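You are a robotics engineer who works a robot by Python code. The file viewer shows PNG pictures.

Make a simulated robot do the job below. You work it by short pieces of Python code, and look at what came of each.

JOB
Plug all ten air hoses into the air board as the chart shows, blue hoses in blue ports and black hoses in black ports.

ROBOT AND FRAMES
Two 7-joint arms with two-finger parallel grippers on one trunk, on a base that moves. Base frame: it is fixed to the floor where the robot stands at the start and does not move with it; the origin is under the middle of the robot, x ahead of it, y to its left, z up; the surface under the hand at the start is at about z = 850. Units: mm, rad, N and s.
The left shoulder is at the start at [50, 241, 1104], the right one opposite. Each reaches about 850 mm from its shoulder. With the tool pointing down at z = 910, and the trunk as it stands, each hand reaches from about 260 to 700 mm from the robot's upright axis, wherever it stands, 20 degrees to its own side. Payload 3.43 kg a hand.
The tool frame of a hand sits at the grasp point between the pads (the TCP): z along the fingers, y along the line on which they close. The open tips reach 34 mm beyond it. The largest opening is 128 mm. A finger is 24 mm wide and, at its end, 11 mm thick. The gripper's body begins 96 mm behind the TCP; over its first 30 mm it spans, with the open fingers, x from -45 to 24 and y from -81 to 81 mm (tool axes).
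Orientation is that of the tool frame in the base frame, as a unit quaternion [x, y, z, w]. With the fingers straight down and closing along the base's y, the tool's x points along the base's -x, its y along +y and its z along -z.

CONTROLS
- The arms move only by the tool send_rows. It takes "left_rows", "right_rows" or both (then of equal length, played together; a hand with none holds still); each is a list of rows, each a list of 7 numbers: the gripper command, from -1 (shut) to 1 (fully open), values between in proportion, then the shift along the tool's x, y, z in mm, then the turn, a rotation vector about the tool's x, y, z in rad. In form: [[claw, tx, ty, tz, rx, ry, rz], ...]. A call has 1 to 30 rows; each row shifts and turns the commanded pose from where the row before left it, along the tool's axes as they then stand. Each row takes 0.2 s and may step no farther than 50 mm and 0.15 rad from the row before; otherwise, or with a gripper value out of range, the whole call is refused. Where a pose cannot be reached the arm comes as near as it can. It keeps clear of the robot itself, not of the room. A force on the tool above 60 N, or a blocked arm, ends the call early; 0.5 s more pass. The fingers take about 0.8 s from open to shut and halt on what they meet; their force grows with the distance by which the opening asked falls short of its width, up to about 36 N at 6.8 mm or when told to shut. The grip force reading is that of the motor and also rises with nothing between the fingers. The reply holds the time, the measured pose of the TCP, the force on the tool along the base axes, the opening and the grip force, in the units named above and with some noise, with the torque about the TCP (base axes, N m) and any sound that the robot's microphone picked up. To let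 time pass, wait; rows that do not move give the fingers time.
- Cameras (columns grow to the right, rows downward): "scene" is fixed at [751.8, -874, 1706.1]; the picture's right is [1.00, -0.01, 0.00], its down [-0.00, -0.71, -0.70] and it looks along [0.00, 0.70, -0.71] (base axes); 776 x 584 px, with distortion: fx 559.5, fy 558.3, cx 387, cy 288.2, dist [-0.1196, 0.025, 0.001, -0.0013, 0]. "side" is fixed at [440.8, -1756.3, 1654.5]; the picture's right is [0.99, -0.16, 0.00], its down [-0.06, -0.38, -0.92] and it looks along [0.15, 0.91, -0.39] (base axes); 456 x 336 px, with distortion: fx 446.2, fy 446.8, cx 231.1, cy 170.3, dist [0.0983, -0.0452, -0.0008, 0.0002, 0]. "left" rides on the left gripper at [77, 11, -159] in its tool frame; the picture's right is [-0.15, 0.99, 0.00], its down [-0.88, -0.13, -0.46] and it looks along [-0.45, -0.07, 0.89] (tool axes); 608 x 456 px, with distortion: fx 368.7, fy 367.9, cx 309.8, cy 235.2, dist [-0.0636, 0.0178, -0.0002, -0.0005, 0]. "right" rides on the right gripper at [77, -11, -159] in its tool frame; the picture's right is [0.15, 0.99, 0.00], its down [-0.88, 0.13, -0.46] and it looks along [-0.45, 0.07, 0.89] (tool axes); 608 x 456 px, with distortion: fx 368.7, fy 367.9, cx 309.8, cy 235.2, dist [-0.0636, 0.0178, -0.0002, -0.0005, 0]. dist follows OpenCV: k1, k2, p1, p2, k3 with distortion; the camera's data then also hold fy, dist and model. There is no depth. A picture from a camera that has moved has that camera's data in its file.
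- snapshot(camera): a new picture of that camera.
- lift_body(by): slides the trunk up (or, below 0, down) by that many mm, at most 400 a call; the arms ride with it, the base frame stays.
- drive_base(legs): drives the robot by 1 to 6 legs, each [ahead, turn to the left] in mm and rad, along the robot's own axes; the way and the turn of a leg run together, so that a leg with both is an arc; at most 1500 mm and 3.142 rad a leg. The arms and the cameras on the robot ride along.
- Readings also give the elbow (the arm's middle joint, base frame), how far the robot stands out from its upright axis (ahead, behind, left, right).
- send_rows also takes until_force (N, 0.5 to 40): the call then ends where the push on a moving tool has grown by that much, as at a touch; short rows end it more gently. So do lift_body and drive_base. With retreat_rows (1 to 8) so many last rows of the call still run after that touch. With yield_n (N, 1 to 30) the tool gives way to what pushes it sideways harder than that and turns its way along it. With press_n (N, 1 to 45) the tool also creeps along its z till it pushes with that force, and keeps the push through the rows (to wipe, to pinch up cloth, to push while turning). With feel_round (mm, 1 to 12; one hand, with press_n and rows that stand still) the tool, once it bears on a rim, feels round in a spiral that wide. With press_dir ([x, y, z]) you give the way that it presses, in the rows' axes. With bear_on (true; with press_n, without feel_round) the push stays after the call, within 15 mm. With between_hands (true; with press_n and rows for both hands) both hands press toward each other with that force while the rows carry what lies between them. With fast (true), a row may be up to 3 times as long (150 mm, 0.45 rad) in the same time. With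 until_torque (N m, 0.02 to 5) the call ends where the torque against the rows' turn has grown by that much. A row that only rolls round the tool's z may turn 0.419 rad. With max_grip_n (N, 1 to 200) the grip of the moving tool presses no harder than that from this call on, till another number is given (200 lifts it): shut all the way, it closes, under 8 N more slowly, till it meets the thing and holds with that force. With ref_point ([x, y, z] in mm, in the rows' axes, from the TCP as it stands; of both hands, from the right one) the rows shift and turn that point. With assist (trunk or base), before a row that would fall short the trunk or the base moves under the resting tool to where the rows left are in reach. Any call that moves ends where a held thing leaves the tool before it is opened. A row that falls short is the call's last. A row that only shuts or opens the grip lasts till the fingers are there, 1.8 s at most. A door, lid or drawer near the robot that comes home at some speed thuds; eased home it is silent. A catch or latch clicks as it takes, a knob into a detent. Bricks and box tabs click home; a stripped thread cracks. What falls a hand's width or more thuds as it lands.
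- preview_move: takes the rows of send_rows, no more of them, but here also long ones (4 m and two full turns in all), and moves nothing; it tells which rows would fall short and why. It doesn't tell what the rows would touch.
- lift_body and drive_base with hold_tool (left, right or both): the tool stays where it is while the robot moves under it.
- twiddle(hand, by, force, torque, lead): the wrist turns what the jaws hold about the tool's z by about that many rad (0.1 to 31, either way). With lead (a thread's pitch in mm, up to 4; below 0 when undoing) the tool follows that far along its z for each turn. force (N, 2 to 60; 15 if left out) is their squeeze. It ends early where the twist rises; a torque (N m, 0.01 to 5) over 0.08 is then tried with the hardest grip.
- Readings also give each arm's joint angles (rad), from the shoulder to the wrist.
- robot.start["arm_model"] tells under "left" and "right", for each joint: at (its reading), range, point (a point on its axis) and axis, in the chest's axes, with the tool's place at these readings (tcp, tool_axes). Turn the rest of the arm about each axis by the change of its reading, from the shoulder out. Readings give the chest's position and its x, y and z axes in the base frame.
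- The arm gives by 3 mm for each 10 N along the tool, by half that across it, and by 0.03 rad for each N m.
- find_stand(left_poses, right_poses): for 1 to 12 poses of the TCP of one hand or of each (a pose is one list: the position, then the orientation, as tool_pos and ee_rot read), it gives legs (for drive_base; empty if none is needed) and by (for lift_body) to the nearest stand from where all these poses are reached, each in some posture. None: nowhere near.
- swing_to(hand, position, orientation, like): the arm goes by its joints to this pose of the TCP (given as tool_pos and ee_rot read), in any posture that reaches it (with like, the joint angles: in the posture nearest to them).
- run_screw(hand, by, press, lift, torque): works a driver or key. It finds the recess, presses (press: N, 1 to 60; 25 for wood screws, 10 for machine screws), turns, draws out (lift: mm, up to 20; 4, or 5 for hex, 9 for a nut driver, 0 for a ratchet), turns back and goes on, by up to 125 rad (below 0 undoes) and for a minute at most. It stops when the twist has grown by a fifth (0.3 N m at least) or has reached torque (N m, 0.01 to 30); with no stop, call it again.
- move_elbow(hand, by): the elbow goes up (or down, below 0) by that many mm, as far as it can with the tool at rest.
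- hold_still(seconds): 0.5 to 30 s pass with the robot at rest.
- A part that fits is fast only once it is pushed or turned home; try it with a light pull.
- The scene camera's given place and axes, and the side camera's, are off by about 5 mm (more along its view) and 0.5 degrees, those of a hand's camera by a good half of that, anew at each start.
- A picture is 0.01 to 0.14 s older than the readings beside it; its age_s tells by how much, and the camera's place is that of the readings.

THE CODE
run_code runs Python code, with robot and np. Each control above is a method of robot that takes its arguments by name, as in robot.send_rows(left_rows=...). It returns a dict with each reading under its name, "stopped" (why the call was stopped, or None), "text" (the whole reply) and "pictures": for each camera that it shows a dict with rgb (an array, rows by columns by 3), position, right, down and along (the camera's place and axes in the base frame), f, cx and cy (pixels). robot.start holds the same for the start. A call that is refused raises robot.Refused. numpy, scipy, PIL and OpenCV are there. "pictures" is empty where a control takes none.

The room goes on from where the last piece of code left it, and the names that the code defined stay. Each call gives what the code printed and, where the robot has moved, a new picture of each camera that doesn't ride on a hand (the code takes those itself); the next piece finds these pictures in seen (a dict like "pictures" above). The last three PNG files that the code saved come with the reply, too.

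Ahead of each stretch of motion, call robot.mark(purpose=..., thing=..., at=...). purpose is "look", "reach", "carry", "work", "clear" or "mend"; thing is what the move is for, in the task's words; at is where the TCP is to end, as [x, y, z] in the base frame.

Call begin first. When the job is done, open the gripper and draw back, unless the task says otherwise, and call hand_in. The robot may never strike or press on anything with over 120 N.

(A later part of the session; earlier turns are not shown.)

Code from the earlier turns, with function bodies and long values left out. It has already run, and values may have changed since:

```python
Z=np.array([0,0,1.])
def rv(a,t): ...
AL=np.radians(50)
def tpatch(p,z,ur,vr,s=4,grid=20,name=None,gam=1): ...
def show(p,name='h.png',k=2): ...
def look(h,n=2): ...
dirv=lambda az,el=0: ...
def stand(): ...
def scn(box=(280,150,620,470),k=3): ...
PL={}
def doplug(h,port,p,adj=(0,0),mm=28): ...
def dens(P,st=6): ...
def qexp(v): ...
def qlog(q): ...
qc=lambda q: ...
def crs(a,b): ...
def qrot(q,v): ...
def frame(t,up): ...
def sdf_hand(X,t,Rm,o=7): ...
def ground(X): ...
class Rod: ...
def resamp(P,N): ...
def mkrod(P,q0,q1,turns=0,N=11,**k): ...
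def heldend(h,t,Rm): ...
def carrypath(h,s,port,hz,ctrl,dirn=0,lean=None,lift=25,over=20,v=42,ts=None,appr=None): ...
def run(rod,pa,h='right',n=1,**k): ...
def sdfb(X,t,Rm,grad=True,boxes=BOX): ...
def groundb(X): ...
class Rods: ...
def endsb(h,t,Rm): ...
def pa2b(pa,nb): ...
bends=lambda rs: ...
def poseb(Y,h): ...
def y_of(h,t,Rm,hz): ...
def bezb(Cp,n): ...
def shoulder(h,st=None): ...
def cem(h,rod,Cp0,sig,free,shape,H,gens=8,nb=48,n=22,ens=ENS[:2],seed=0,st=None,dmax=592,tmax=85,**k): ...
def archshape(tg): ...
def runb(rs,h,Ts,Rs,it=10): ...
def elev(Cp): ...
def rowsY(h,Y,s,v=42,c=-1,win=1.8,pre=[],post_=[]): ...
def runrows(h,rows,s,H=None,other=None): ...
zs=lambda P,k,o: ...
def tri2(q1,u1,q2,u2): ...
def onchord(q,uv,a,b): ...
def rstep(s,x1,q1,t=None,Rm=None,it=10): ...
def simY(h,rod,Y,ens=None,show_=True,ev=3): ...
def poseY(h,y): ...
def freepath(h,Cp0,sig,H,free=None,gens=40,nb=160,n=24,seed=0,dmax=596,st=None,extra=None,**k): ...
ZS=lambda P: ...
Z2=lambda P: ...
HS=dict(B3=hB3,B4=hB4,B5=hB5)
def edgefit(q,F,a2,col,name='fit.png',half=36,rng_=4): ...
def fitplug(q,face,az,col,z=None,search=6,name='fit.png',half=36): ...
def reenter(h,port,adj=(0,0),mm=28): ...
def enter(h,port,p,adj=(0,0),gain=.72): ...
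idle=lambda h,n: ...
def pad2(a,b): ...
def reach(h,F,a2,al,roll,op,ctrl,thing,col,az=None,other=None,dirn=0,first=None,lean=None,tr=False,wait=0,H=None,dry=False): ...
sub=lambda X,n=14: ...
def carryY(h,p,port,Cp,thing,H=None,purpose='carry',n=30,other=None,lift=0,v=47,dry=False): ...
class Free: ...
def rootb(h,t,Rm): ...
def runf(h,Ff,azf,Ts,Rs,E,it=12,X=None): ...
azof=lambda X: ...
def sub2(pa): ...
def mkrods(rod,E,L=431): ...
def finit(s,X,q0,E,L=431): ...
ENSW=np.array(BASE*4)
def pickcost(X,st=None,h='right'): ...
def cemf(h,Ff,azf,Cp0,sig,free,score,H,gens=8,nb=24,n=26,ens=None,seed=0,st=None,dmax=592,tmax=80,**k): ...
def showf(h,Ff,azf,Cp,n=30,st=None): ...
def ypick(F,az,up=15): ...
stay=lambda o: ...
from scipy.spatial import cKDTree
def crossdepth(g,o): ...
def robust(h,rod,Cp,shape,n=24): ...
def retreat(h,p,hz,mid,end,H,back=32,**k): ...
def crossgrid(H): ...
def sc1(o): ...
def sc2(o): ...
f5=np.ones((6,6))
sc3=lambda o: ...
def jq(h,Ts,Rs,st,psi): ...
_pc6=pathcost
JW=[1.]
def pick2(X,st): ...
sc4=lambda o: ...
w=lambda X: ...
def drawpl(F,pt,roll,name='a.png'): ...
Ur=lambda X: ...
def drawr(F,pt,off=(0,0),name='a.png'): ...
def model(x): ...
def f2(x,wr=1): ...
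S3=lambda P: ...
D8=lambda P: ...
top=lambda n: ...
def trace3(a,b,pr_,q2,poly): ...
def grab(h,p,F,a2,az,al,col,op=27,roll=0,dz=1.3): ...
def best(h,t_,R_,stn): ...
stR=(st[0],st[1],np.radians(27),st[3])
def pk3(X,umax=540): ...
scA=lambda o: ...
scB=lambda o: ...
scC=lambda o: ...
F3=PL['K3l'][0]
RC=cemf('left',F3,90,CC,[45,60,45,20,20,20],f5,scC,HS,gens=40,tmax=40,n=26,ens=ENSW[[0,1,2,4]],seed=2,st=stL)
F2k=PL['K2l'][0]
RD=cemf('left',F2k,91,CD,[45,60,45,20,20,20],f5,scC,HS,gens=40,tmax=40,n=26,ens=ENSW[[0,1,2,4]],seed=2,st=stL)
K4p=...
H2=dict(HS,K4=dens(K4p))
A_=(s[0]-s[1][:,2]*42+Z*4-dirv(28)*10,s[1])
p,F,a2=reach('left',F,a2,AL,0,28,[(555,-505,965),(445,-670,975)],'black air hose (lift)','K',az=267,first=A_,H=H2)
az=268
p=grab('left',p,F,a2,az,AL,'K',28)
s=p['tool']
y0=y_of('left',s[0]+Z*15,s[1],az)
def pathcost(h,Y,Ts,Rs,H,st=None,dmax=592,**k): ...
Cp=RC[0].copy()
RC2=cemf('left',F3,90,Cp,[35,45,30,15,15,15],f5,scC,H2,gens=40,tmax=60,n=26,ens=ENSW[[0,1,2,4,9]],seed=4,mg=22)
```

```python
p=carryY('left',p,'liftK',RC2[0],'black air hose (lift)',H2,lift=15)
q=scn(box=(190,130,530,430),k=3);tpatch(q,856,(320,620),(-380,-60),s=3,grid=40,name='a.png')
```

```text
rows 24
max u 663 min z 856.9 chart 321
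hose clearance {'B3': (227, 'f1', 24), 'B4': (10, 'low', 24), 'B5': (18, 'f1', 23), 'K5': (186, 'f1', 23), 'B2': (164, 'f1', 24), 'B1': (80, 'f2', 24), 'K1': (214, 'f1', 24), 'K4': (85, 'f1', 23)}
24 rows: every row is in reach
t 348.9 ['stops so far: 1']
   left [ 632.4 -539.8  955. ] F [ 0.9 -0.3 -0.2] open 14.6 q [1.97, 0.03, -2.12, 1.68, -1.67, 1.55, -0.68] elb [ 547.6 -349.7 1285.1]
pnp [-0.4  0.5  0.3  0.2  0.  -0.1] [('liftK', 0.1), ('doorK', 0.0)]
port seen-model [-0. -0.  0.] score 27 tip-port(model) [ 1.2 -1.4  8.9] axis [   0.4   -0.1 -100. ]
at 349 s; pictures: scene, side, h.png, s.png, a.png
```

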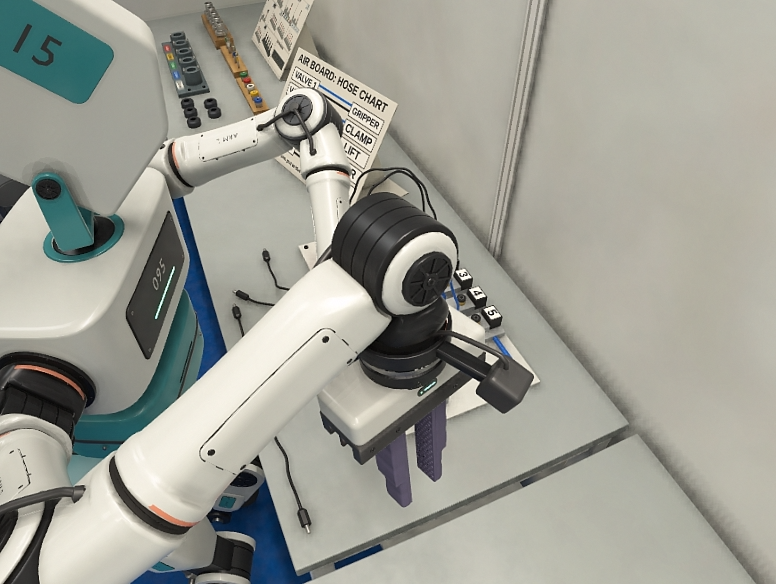

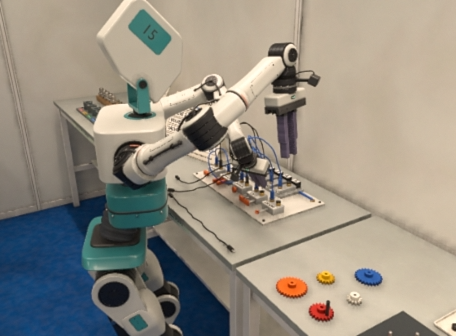

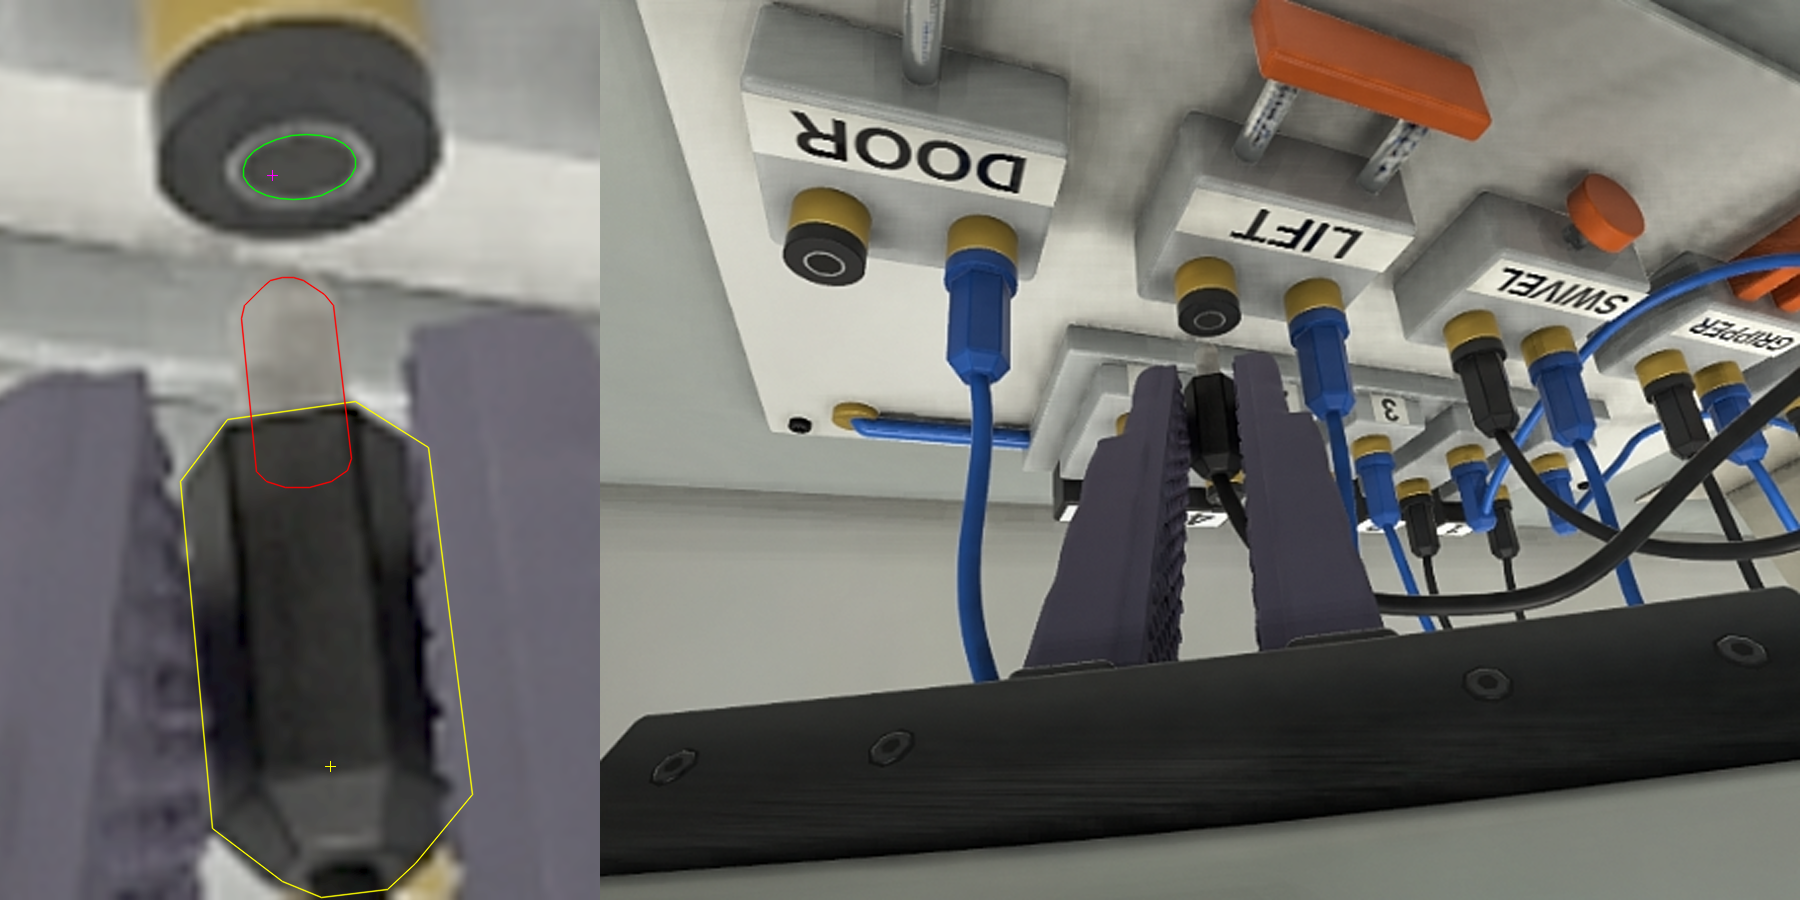

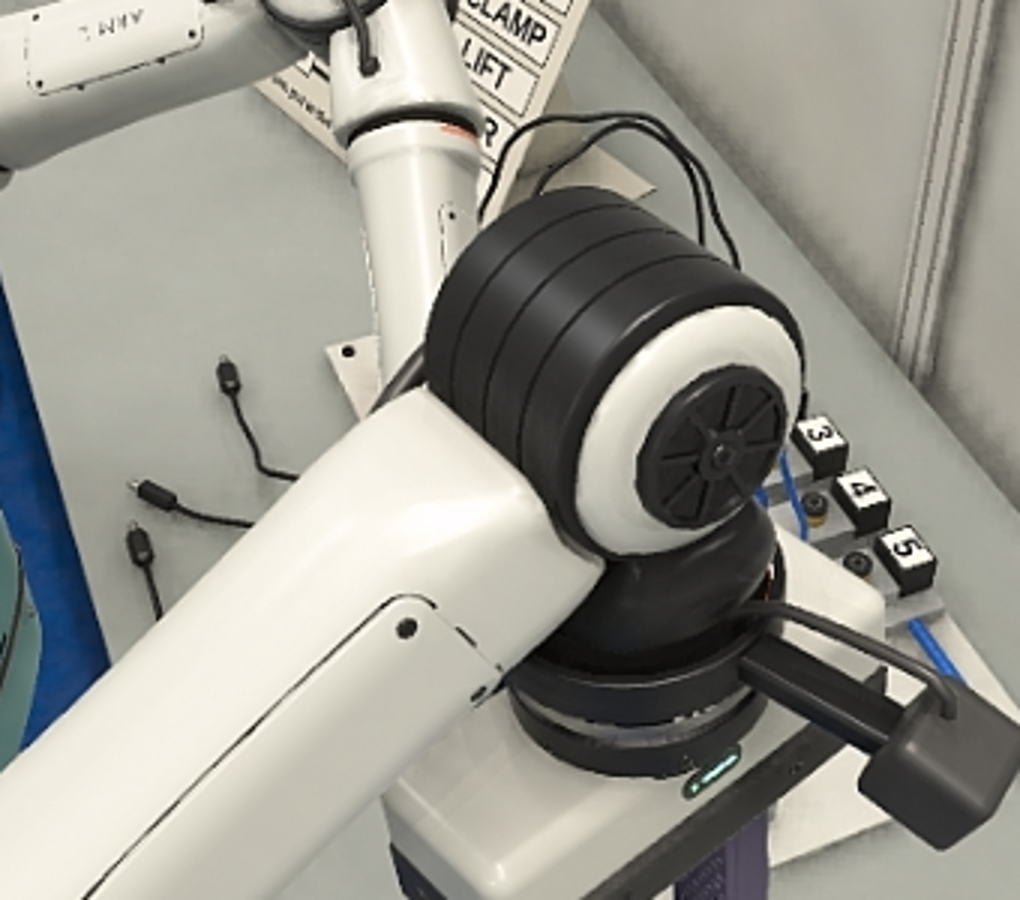

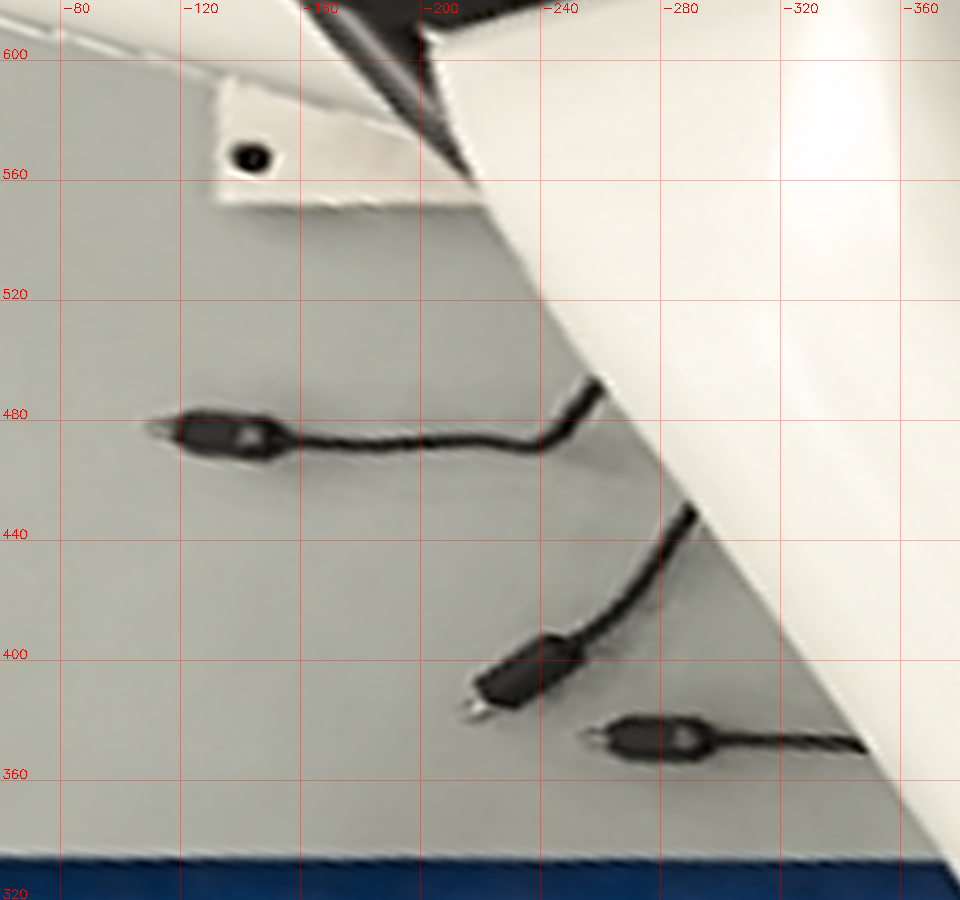

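```python
ok=doplug('left','liftK',p,adj=(-.2,.3),mm=27);print(ok)
p=look('left');show(p)
K3p=np.array([top('liftK'),[646,-513,967],[623,-485,982],[594,-457,975],[567,-433,955],[540,-410,928],[512,-385,902],[482,-350,878],[450,-300,860],[425,-272,854],[405,-250,856]])
K4p=np.array([top('swivelK'),[653,-409,968],[638,-377,985],[610,-346,978],[580,-322,956],[550,-302,930],[515,-280,895],[478,-250,862],[472,-200,852],[474,-153,856]]);print(resamp(K3p,11)[1],resamp(K4p,11)[1])
H2=dict(HS,K4=dens(K4p),K3=dens(K3p))
s=p['tool'];A_=(s[0]-s[1][:,2]*42+Z*2-dirv(28)*12,s[1]);F,a2=PL['K2r']
if ok:reach('left',F,a2,AL,0,28,[(545,-590,960),(420,-710,970)],'x','K',az=266,first=A_,H=H2,tr=True,dry=True)
```

```text
t 350.8 ['stops so far: 1']
   left [ 632.2 -536.1  939.9] F [1.2 2.1 3.7] open 14.6 q [1.94, 0.01, -2.14, 1.68, -1.69, 1.54, -0.65] elb [ 549.8 -359.3 1274.6]
tip-port [ 1.2  1.4 -7.1]
t 352.5 ['heard: snap', 'stops so far: 1']
   left [ 631.6 -537.2  932. ] F [ 0.9  3.  24.4] open 14.6 q [1.92, -0.0, -2.16, 1.67, -1.71, 1.54, -0.63] elb [ 547.2 -362.4 1269.1]
tip-port [  2.    0.5 -14.2] heard snap
pnp [-0.1 -0.2 -0.2  0.   0.  -0.1] [('doorK', 0.0)]
face-port [ 1.5  0.4 -1.2]
t 353.2 ['stops so far: 1']
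   left [ 631.5 -535.5  933.3] F [ 2.9  0.8 -7.4] open 14.6 q [1.92, 0.02, -2.15, 1.68, -1.7, 1.53, -0.65] elb [ 552.2 -357.1 1270.8]
pull -7.4 tip-port [  1.4   1.3 -14.2]
t 354.7 ['stops so far: 1']
   left [ 631.2 -535.4  933.7] F [ 0.6 -0.5 -0.7] open 27.4 q [1.92, 0.02, -2.15, 1.68, -1.7, 1.53, -0.65] elb [ 552.2 -357.1 1270.8]
True
436.268402728834 426.07025974366707
max u 665 min z 876.2 chart 329
d 356
   2 tip [ 629.6 -537.4  928.8] wrist [ 477.2 -619.4 1136.1]
   4 tip [ 593.2 -560.5  947.1] wrist [ 449.3 -611.6 1169.8]
   6 tip [ 555.6 -589.4  952.7] wrist [ 428.3 -592.7 1190.7]
   8 tip [ 515.1 -622.8  955.1] wrist [ 409.2 -578.  1199.4]
   10 tip [ 473.1 -658.4  952.9] wrist [ 393.5 -566.2 1193.8]
   12 tip [ 434.1 -691.3  944.8] wrist [ 383.2 -556.5 1173.2]
   14 tip [ 399.6 -719.3  929.7] wrist [ 379.4 -547.1 1136.7]
   16 tip [ 372.8 -738.8  904.9] wrist [ 382.3 -537.  1084. ]
   18 tip [ 368.8 -741.6  885.4] wrist [ 383.2 -535.2 1059. ]
hose clearance {'B3': (218, 'f1', 1), 'B4': (15, 'low', 1), 'B5': (16, 'f1', 1), 'K5': (178, 'f1', 1), 'B2': (152, 'f1', 1), 'B1': (84, 'f2', 1), 'K1': (214, 'f1', 1), 'K4': (77, 'f1', 1), 'K3': (11, 'f2', 1)}
19 rows: every row is in reach
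at 355 s; pictures: scene, side, h.png
```

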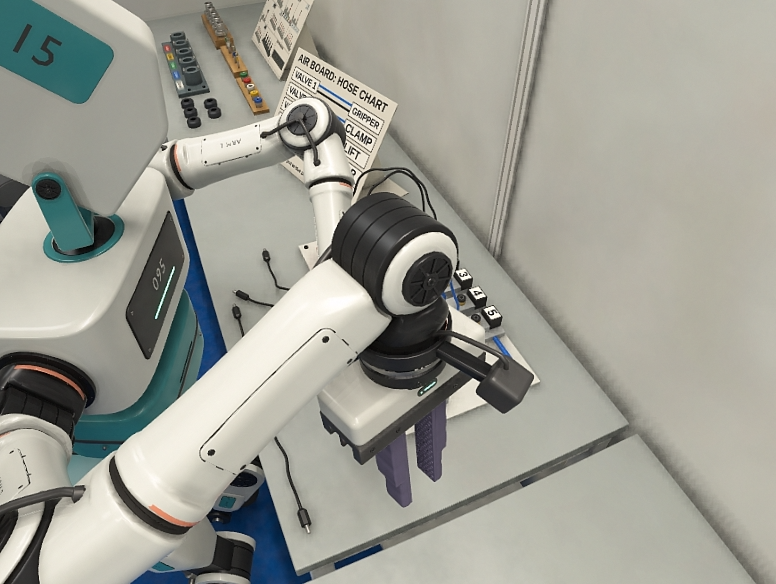

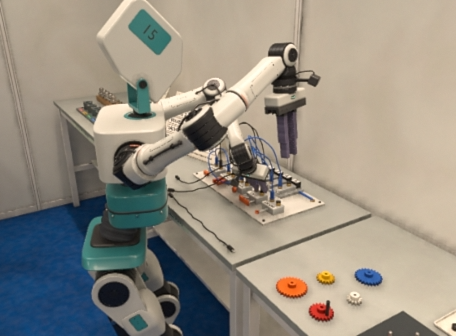

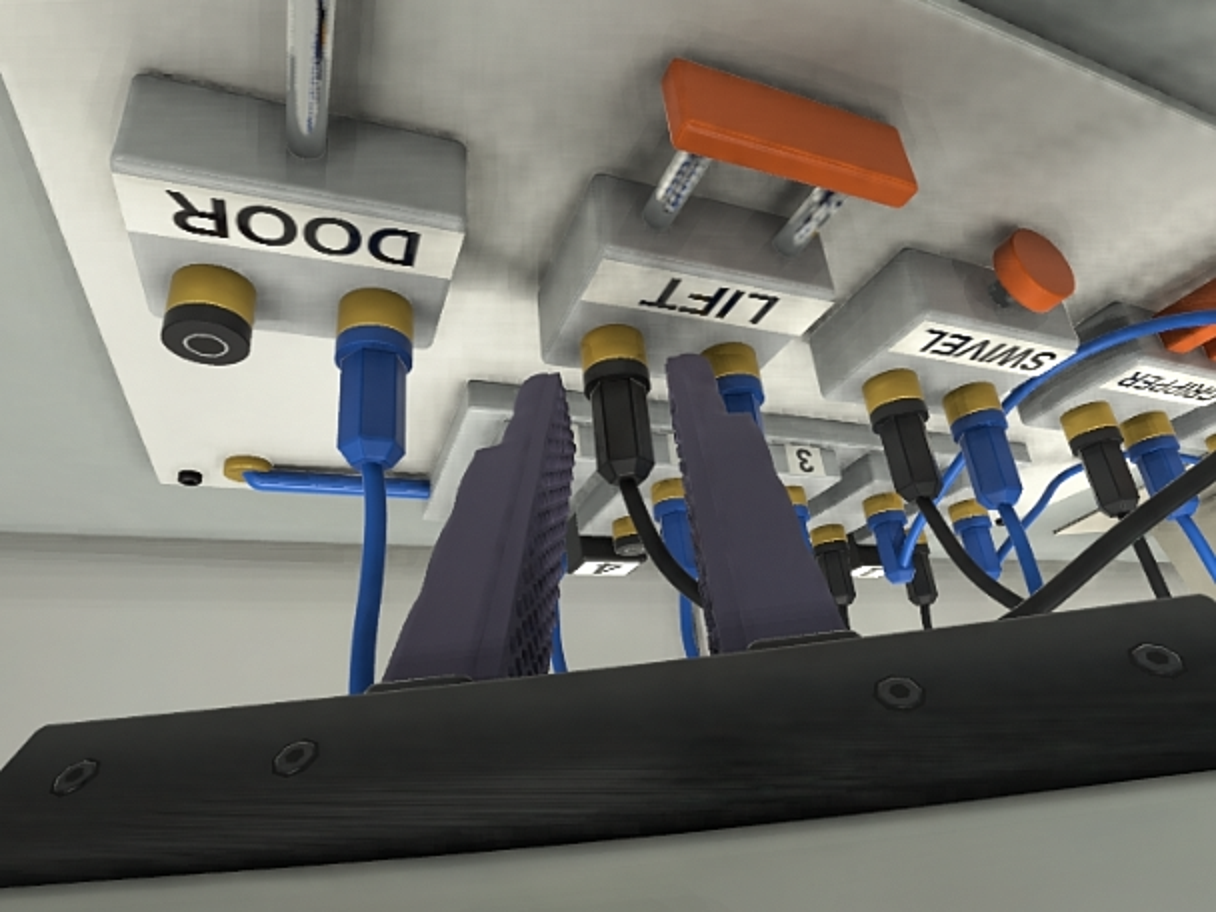

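```python
p,F,a2=reach('left',F,a2,AL,0,28,[(555,-585,955),(430,-710,965)],'black air hose (door)','K',az=266,first=A_,H=H2)
```

```text
max u 665 min z 876.2 chart 329
d 356
hose clearance {'B3': (218, 'f1', 1), 'B4': (15, 'low', 1), 'B5': (16, 'f1', 1), 'K5': (178, 'f1', 1), 'B2': (152, 'f1', 1), 'B1': (84, 'f2', 1), 'K1': (214, 'f1', 1), 'K4': (77, 'f1', 1), 'K3': (11, 'f2', 1)}
19 rows: every row is in reach
t 358.7 ['stops so far: 1']
   left [ 368.9 -715.5  908.7] F [1.9 0.1 0.1] open 27.4 q [1.34, 0.2, -1.78, 2.1, -2.61, 0.87, 1.0] elb [ 575.  -309.2 1101.7]
plug face [ 369.5 -752.6  856.8] az 269.9 score 913
edge fit [ 369.2 -756.4  856.8] az 269.0 score 0.75
at 359 s; pictures: scene, side, fit.png
```

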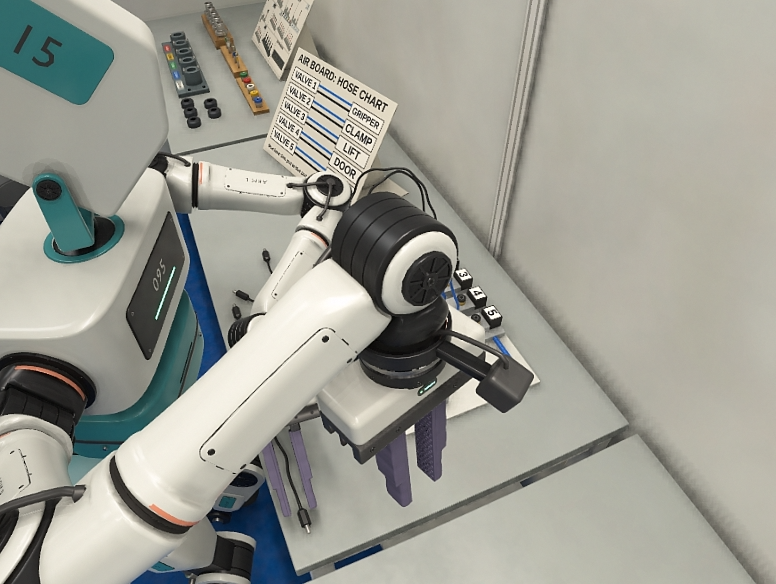

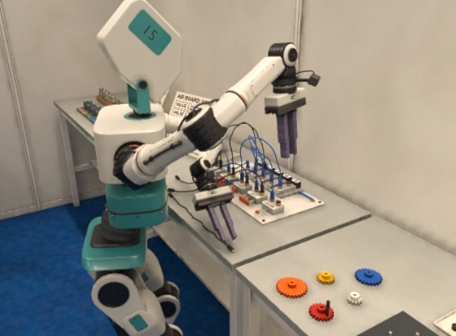

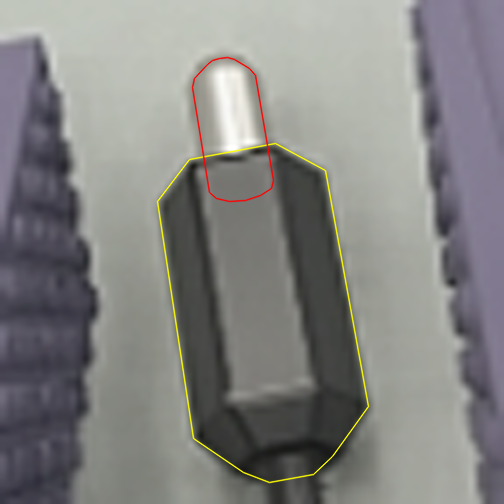

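```python
az=267
p=grab('left',p,F,a2,az,AL,'K',28)
s=p['tool'];y0=y_of('left',s[0]+Z*15,s[1],az);print(y0)
tr3=cKDTree(H2['K3'])
scD=lambda o:scC(o)+np.maximum(45-tr3.query(o[:,-1,-4:]+0)[0].min(1),0)*.6
Cp=RD[0].copy();Cp[0]=y0;Cp[-1,3]=206
RD2=cemf('left',F2k,91,Cp,[35,45,30,15,15,15],f5,scD,H2,gens=40,tmax=60,n=26,ens=ENSW[[0,1,2,4,9]],seed=4,mg=22)
print(np.round(bezb(RD2[0][None],8)[0]).astype(int).tolist())
carryY('left',p,'doorK',RD2[0],'x',H2,lift=15,dry=True)
```

```text
max u 439 min z 848.5 chart 375
5 rows: every row is in reach
t 361.0 ['stops so far: 1']
   left [ 369.6 -722.7  881.6] F [-0.   1.5  3.9] open 14.8 q [1.26, 0.19, -1.81, 2.03, -2.68, 0.83, 0.99] elb [ 567.2 -311.6 1077.3]
corner [ 369.  -741.9  850.4] flat False hgt seen 6.4
held: hgt 6.6 slide 1.1 edge 10.2
[ 367.2 -769.6  872.1  266.5   -0.1    0. ]
gens 30 cost 24 {'rows': 12.8, 'free': 11.3}
[[367, -770, 872, 267, 0, 0], [427, -767, 972, 247, -15, 18], [602, -745, 778, 341, 53, 55], [619, -682, 947, 250, 23, -2], [555, -551, 947, 260, 123, 77], [652, -630, 914, 206, 90, 0]]
loose plug [(387, -318, 127), (409, -305, 125), (409, -305, 131), (421, -295, 127), (424, -294, 120), (409, -303, 121), (420, -295, 120), (425, -296, 129), (419, -296, 123), (398, -312, 126)] pick [2, 0, 4, 3, 0, 0, 0, 5, 0, 1]
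hose [[644, -612, 965], [625, -578, 974], [605, -548, 962], [586, -521, 941], [567, -495, 918], [547, -470, 896], [526, -444, 876], [504, -414, 861], [481, -384, 854], [457, -352, 853], [431, -323, 856]]
[[367, -770, 872, 267, 0, 0], [418, -764, 900, 267, 1, 12], [478, -751, 895, 277, 12, 22], [530, -728, 889, 282, 27, 28], [567, -696, 895, 279, 43, 31], [587, -658, 910, 267, 61, 34], [597, -625, 925, 251, 80, 35], [612, -608, 927, 232, 94, 29], [652, -630, 914, 206, 90, 0]]
rows 23
max u 663 min z 857.0 chart 381
hose clearance {'B3': (313, 'f1', 17), 'B4': (17, 'f1', 21), 'B5': (111, 'f1', 18), 'K5': (273, 'f1', 17), 'B2': (252, 'f1', 17), 'B1': (131, 'f1', 22), 'K1': (300, 'f1', 22), 'K4': (175, 'f1', 17), 'K3': (79, 'f1', 19)}
23 rows: every row is in reach
at 361 s; pictures: scene, side, fit.png
```

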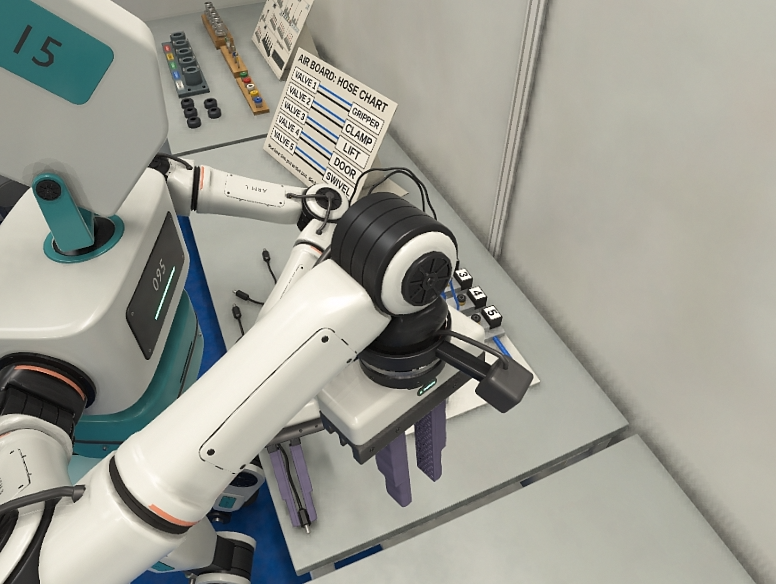

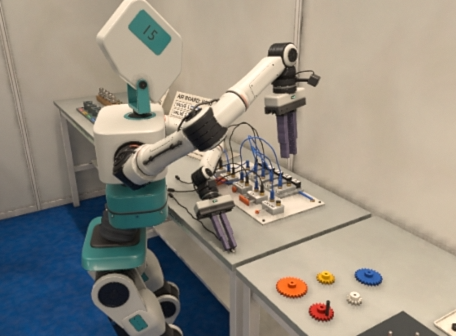

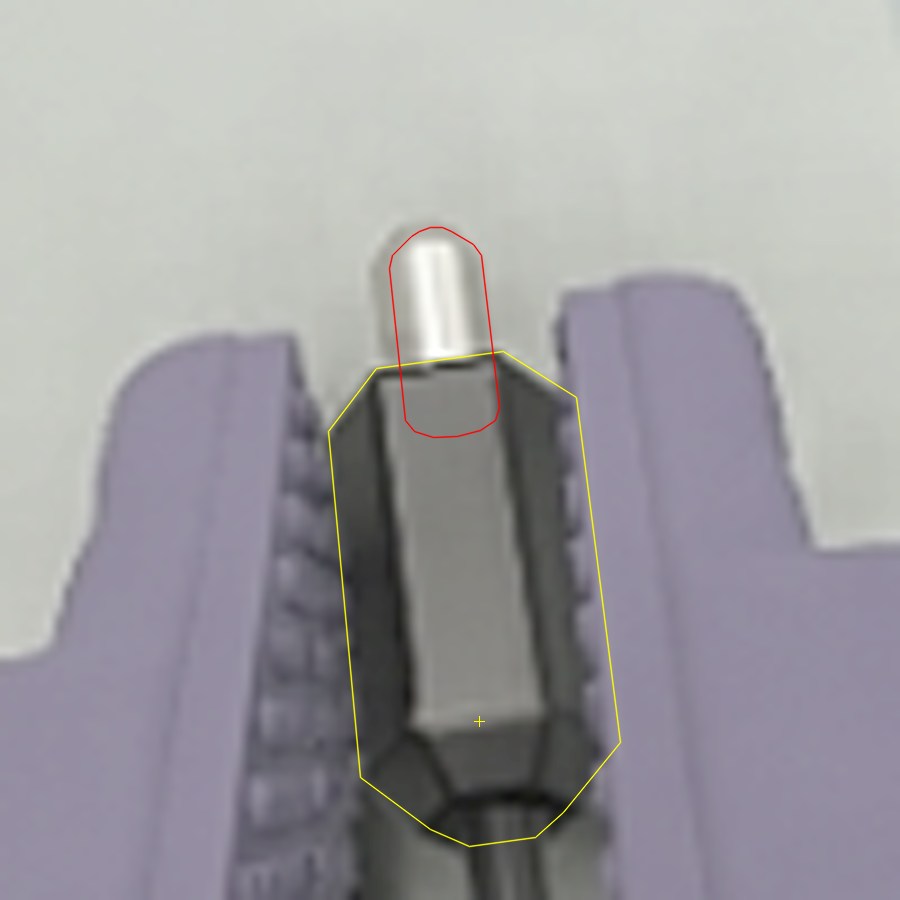

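```python
Cp=RD2[0].copy();Cp[2,2]+=90;Cp[3,2]+=30;Cp[4,2]+=15;print(np.round(bezb(Cp[None],8)[0]).astype(int).tolist())
o=showf('left',F2k,91,Cp,st=stR)
if o[0,-1,-1,0]>372 and abs(azof(o[:,-1])[0]-120)<16:
    p=carryY('left',p,'doorK',Cp,'black air hose (door)',H2,lift=15)
    q=scn(box=(190,130,530,430),k=3);tpatch(q,856,(320,620),(-420,-100),s=3,grid=40,name='a.png')
```

```text
[[367, -770, 872, 267, 0, 0], [418, -764, 910, 267, 1, 12], [478, -751, 921, 277, 12, 22], [530, -728, 927, 282, 27, 28], [567, -696, 935, 279, 43, 31], [587, -658, 943, 267, 61, 34], [597, -625, 946, 251, 80, 35], [612, -608, 937, 232, 94, 29], [652, -630, 914, 206, 90, 0]]
loose plug [(389, -324, 139), (408, -308, 132), (409, -309, 135), (421, -299, 129), (422, -297, 123), (408, -308, 128), (420, -298, 124), (421, -301, 131), (418, -299, 127), (396, -316, 133)] pick [10, 5, 7, 3, 0, 3, 0, 5, 2, 6]
hose [[646, -612, 965], [629, -577, 974], [612, -544, 962], [594, -517, 941], [576, -491, 917], [555, -466, 895], [532, -441, 875], [508, -413, 861], [484, -384, 853], [460, -353, 852], [432, -326, 856]]
at 361 s; pictures: none, as the robot has not moved
```

```python
Cp=RD2[0].copy();Cp[2,2]+=45;Cp[3,2]+=18;Cp[4,2]+=8;Cp[4,0]-=12;print(np.round(bezb(Cp[None],8)[0]).astype(int).tolist())
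o=showf('left',F2k,91,Cp,st=stR)
p=carryY('left',p,'doorK',Cp,'black air hose (door)',H2,lift=15)
q=scn(box=(190,130,530,430),k=3);tpatch(q,856,(320,620),(-420,-100),s=3,grid=40,name='a.png')
```

```text
[[367, -770, 872, 267, 0, 0], [418, -764, 905, 267, 1, 12], [478, -751, 908, 277, 12, 22], [530, -728, 908, 282, 27, 28], [565, -696, 916, 279, 43, 31], [583, -658, 928, 267, 61, 34], [592, -625, 936, 251, 80, 35], [607, -608, 933, 232, 94, 29], [652, -630, 914, 206, 90, 0]]
loose plug [(388, -321, 132), (409, -306, 128), (409, -307, 132), (422, -297, 128), (423, -295, 120), (408, -305, 123), (420, -296, 122), (423, -298, 130), (419, -297, 124), (398, -314, 128)] pick [5, 2, 5, 2, 0, 0, 0, 4, 0, 3]
hose [[645, -612, 965], [626, -578, 974], [607, -547, 962], [589, -520, 941], [570, -494, 917], [550, -470, 895], [528, -444, 875], [505, -415, 861], [482, -384, 853], [458, -353, 852], [432, -324, 856]]
rows 23
max u 663 min z 857.0 chart 381
hose clearance {'B3': (312, 'f1', 17), 'B4': (17, 'f1', 21), 'B5': (110, 'f1', 18), 'K5': (271, 'f1', 17), 'B2': (251, 'f1', 17), 'B1': (131, 'f1', 22), 'K1': (300, 'f1', 21), 'K4': (175, 'f1', 18), 'K3': (79, 'f1', 19)}
23 rows: every row is in reach
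t 365.9 ['stops so far: 1']
   left [ 629.6 -639.9  954.8] F [-0.5  0.6 -1.1] open 14.7 q [1.79, -0.21, -1.98, 1.23, -1.75, 1.66, -0.88] elb [ 520.9 -422.6 1228.9]
pnp [-0.2  0.2 -0.1  0.4 -0.2 -0.7] [('doorK', 0.1), ('v4K', 0.2)]
port seen-model [ 0.1 -0.   0. ] score 29 tip-port(model) [-0.3  0.9  6.1] axis [  -0.2    0.2 -100. ]
at 367 s; pictures: scene, side, h.png, s.png, a.png
```

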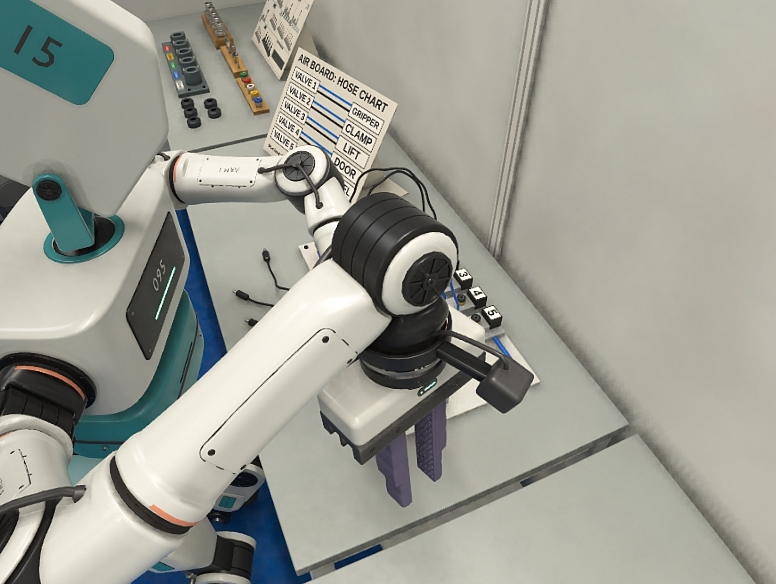

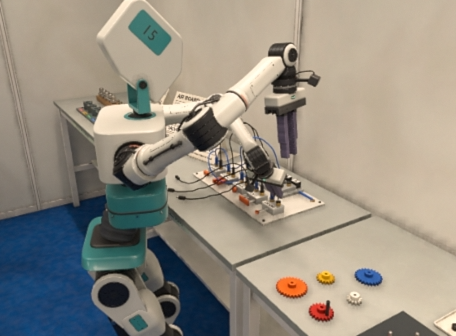

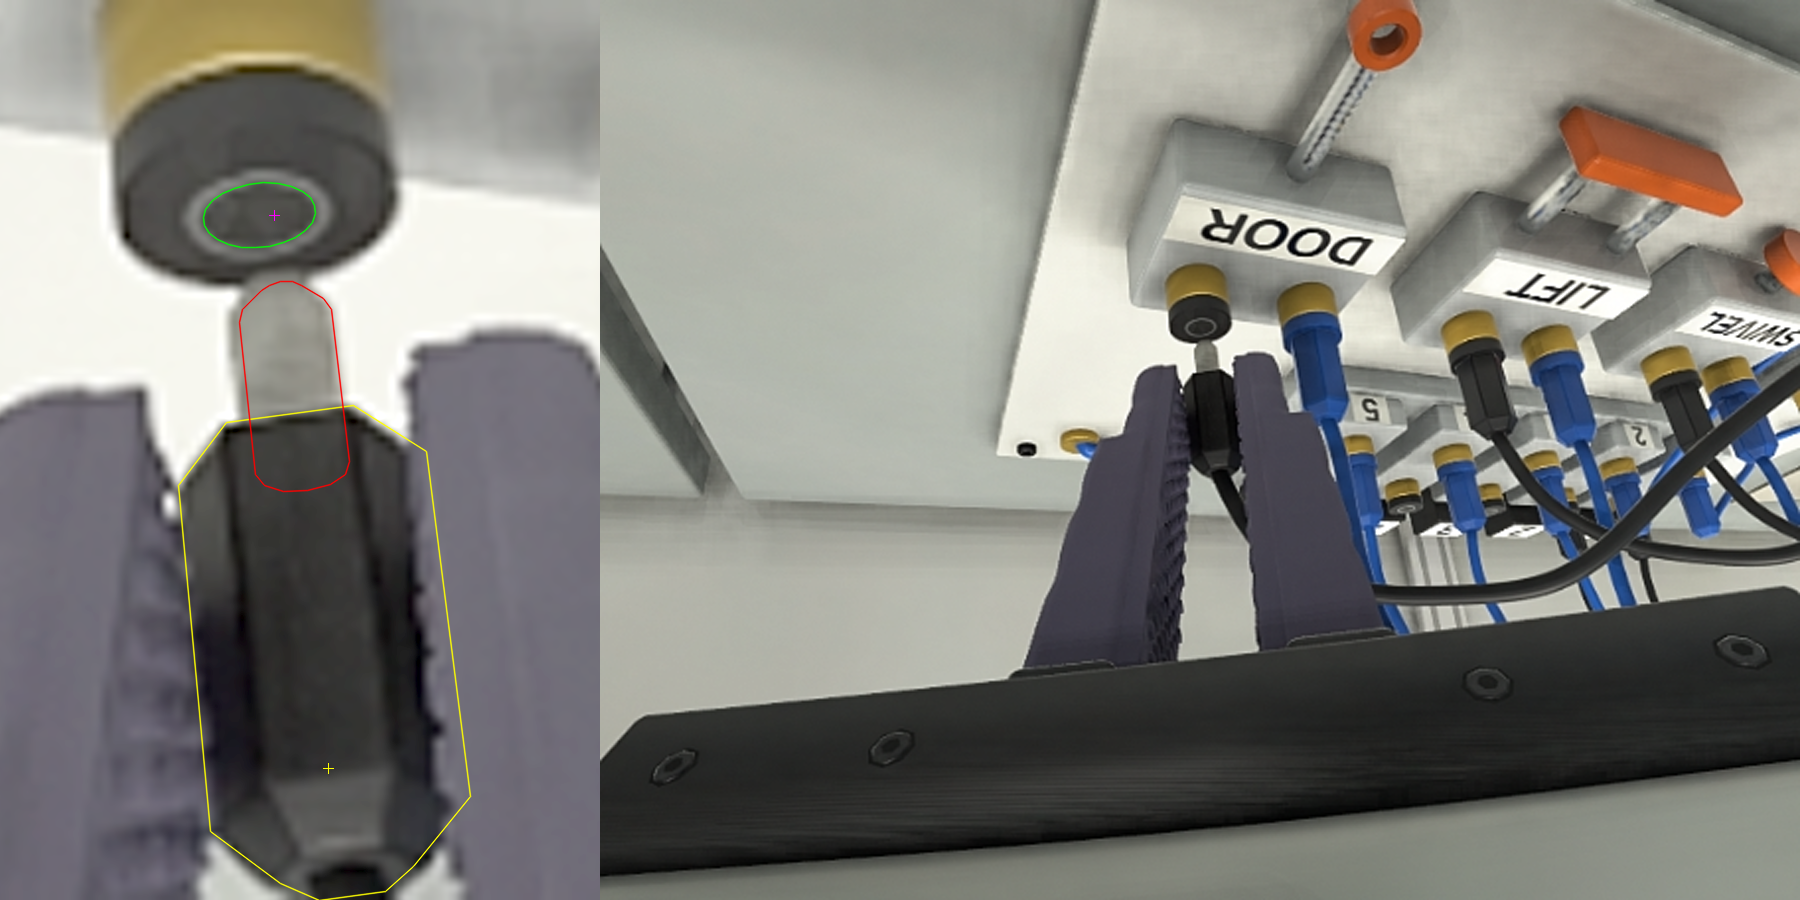

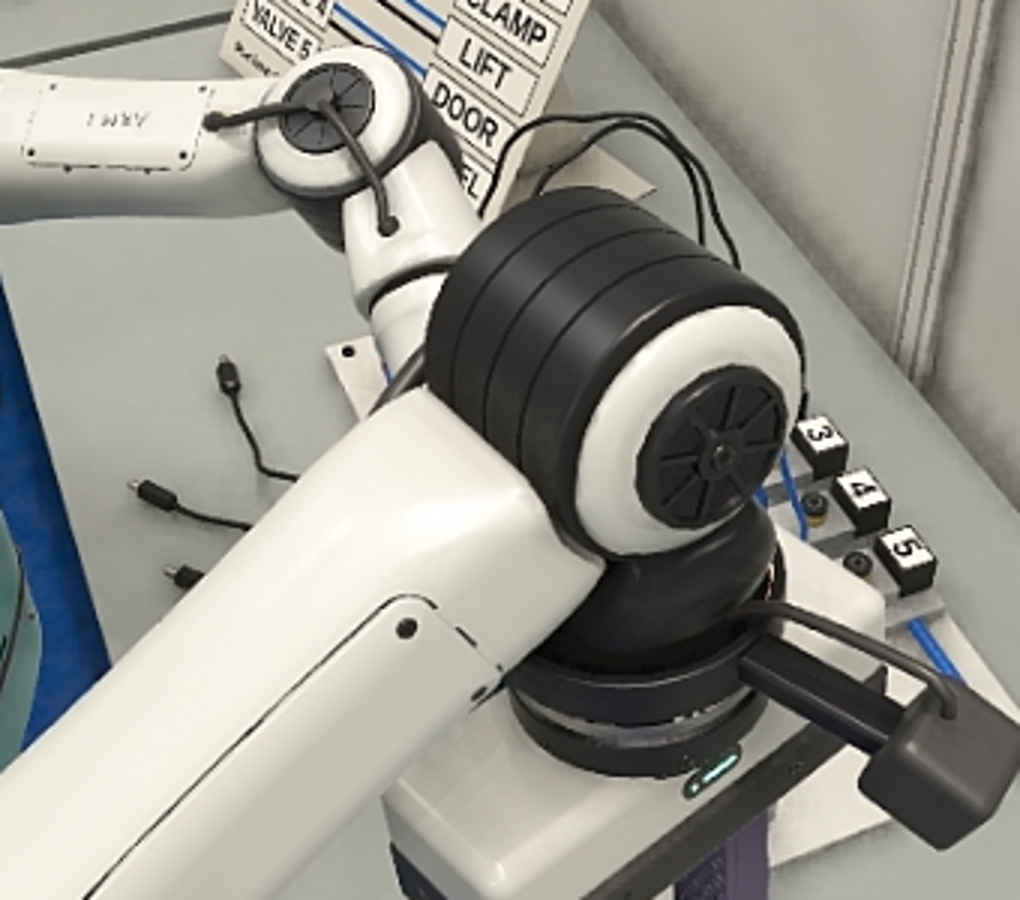

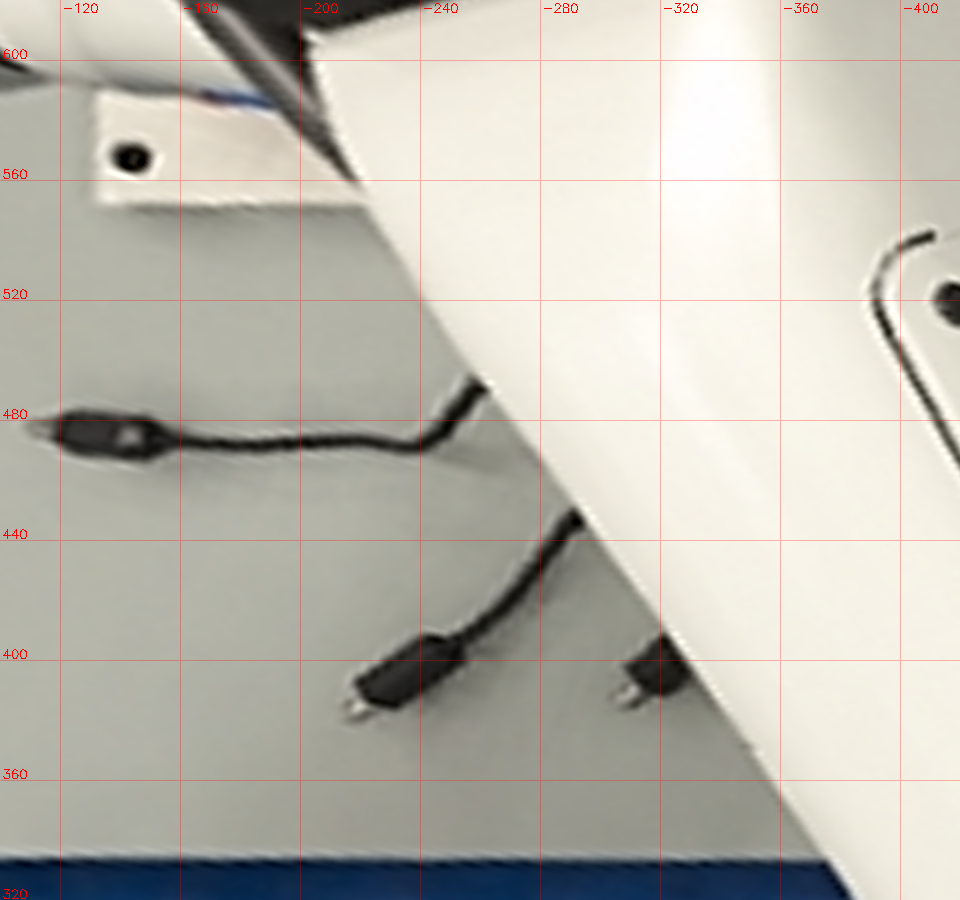

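```python
ok=doplug('left','doorK',p,adj=(-.3,.1),mm=27);print(ok)
p=look('left');show(p)
```

```text
t 369.1 ['stops so far: 1']
   left [ 631.3 -639.3  942.1] F [ 3.6 -0.8  1.9] open 14.7 q [1.76, -0.22, -2.0, 1.22, -1.77, 1.65, -0.86] elb [ 520.1 -426.3 1222.4]
tip-port [ 1.1  1.1 -6.3]
t 370.7 ['heard: snap', 'stops so far: 1']
   left [ 631.2 -639.3  933.3] F [ 0.1  1.3 19.7] open 14.7 q [1.74, -0.24, -2.02, 1.2, -1.78, 1.65, -0.86] elb [ 520.9 -429.8 1215. ]
tip-port [  1.9   1.6 -14.2] heard snap
pnp: no ports
face-port [ 1.4  1.  -0.9]
t 371.4 ['stops so far: 1']
   left [ 631.1 -640.7  934.5] F [ 2.6  0.3 -6.2] open 14.7 q [1.75, -0.22, -2.01, 1.22, -1.77, 1.64, -0.87] elb [ 523.8 -426.3 1216.5]
pull -6.2 tip-port [  1.2   0.4 -14.1]
t 373.1 ['stops so far: 1']
   left [ 630.9 -640.7  934.4] F [-0.1  0.3 -0.9] open 27.4 q [1.75, -0.22, -2.01, 1.22, -1.77, 1.64, -0.86] elb [ 523.8 -426.3 1216.5]
True
at 373 s; pictures: scene, side, h.png
```

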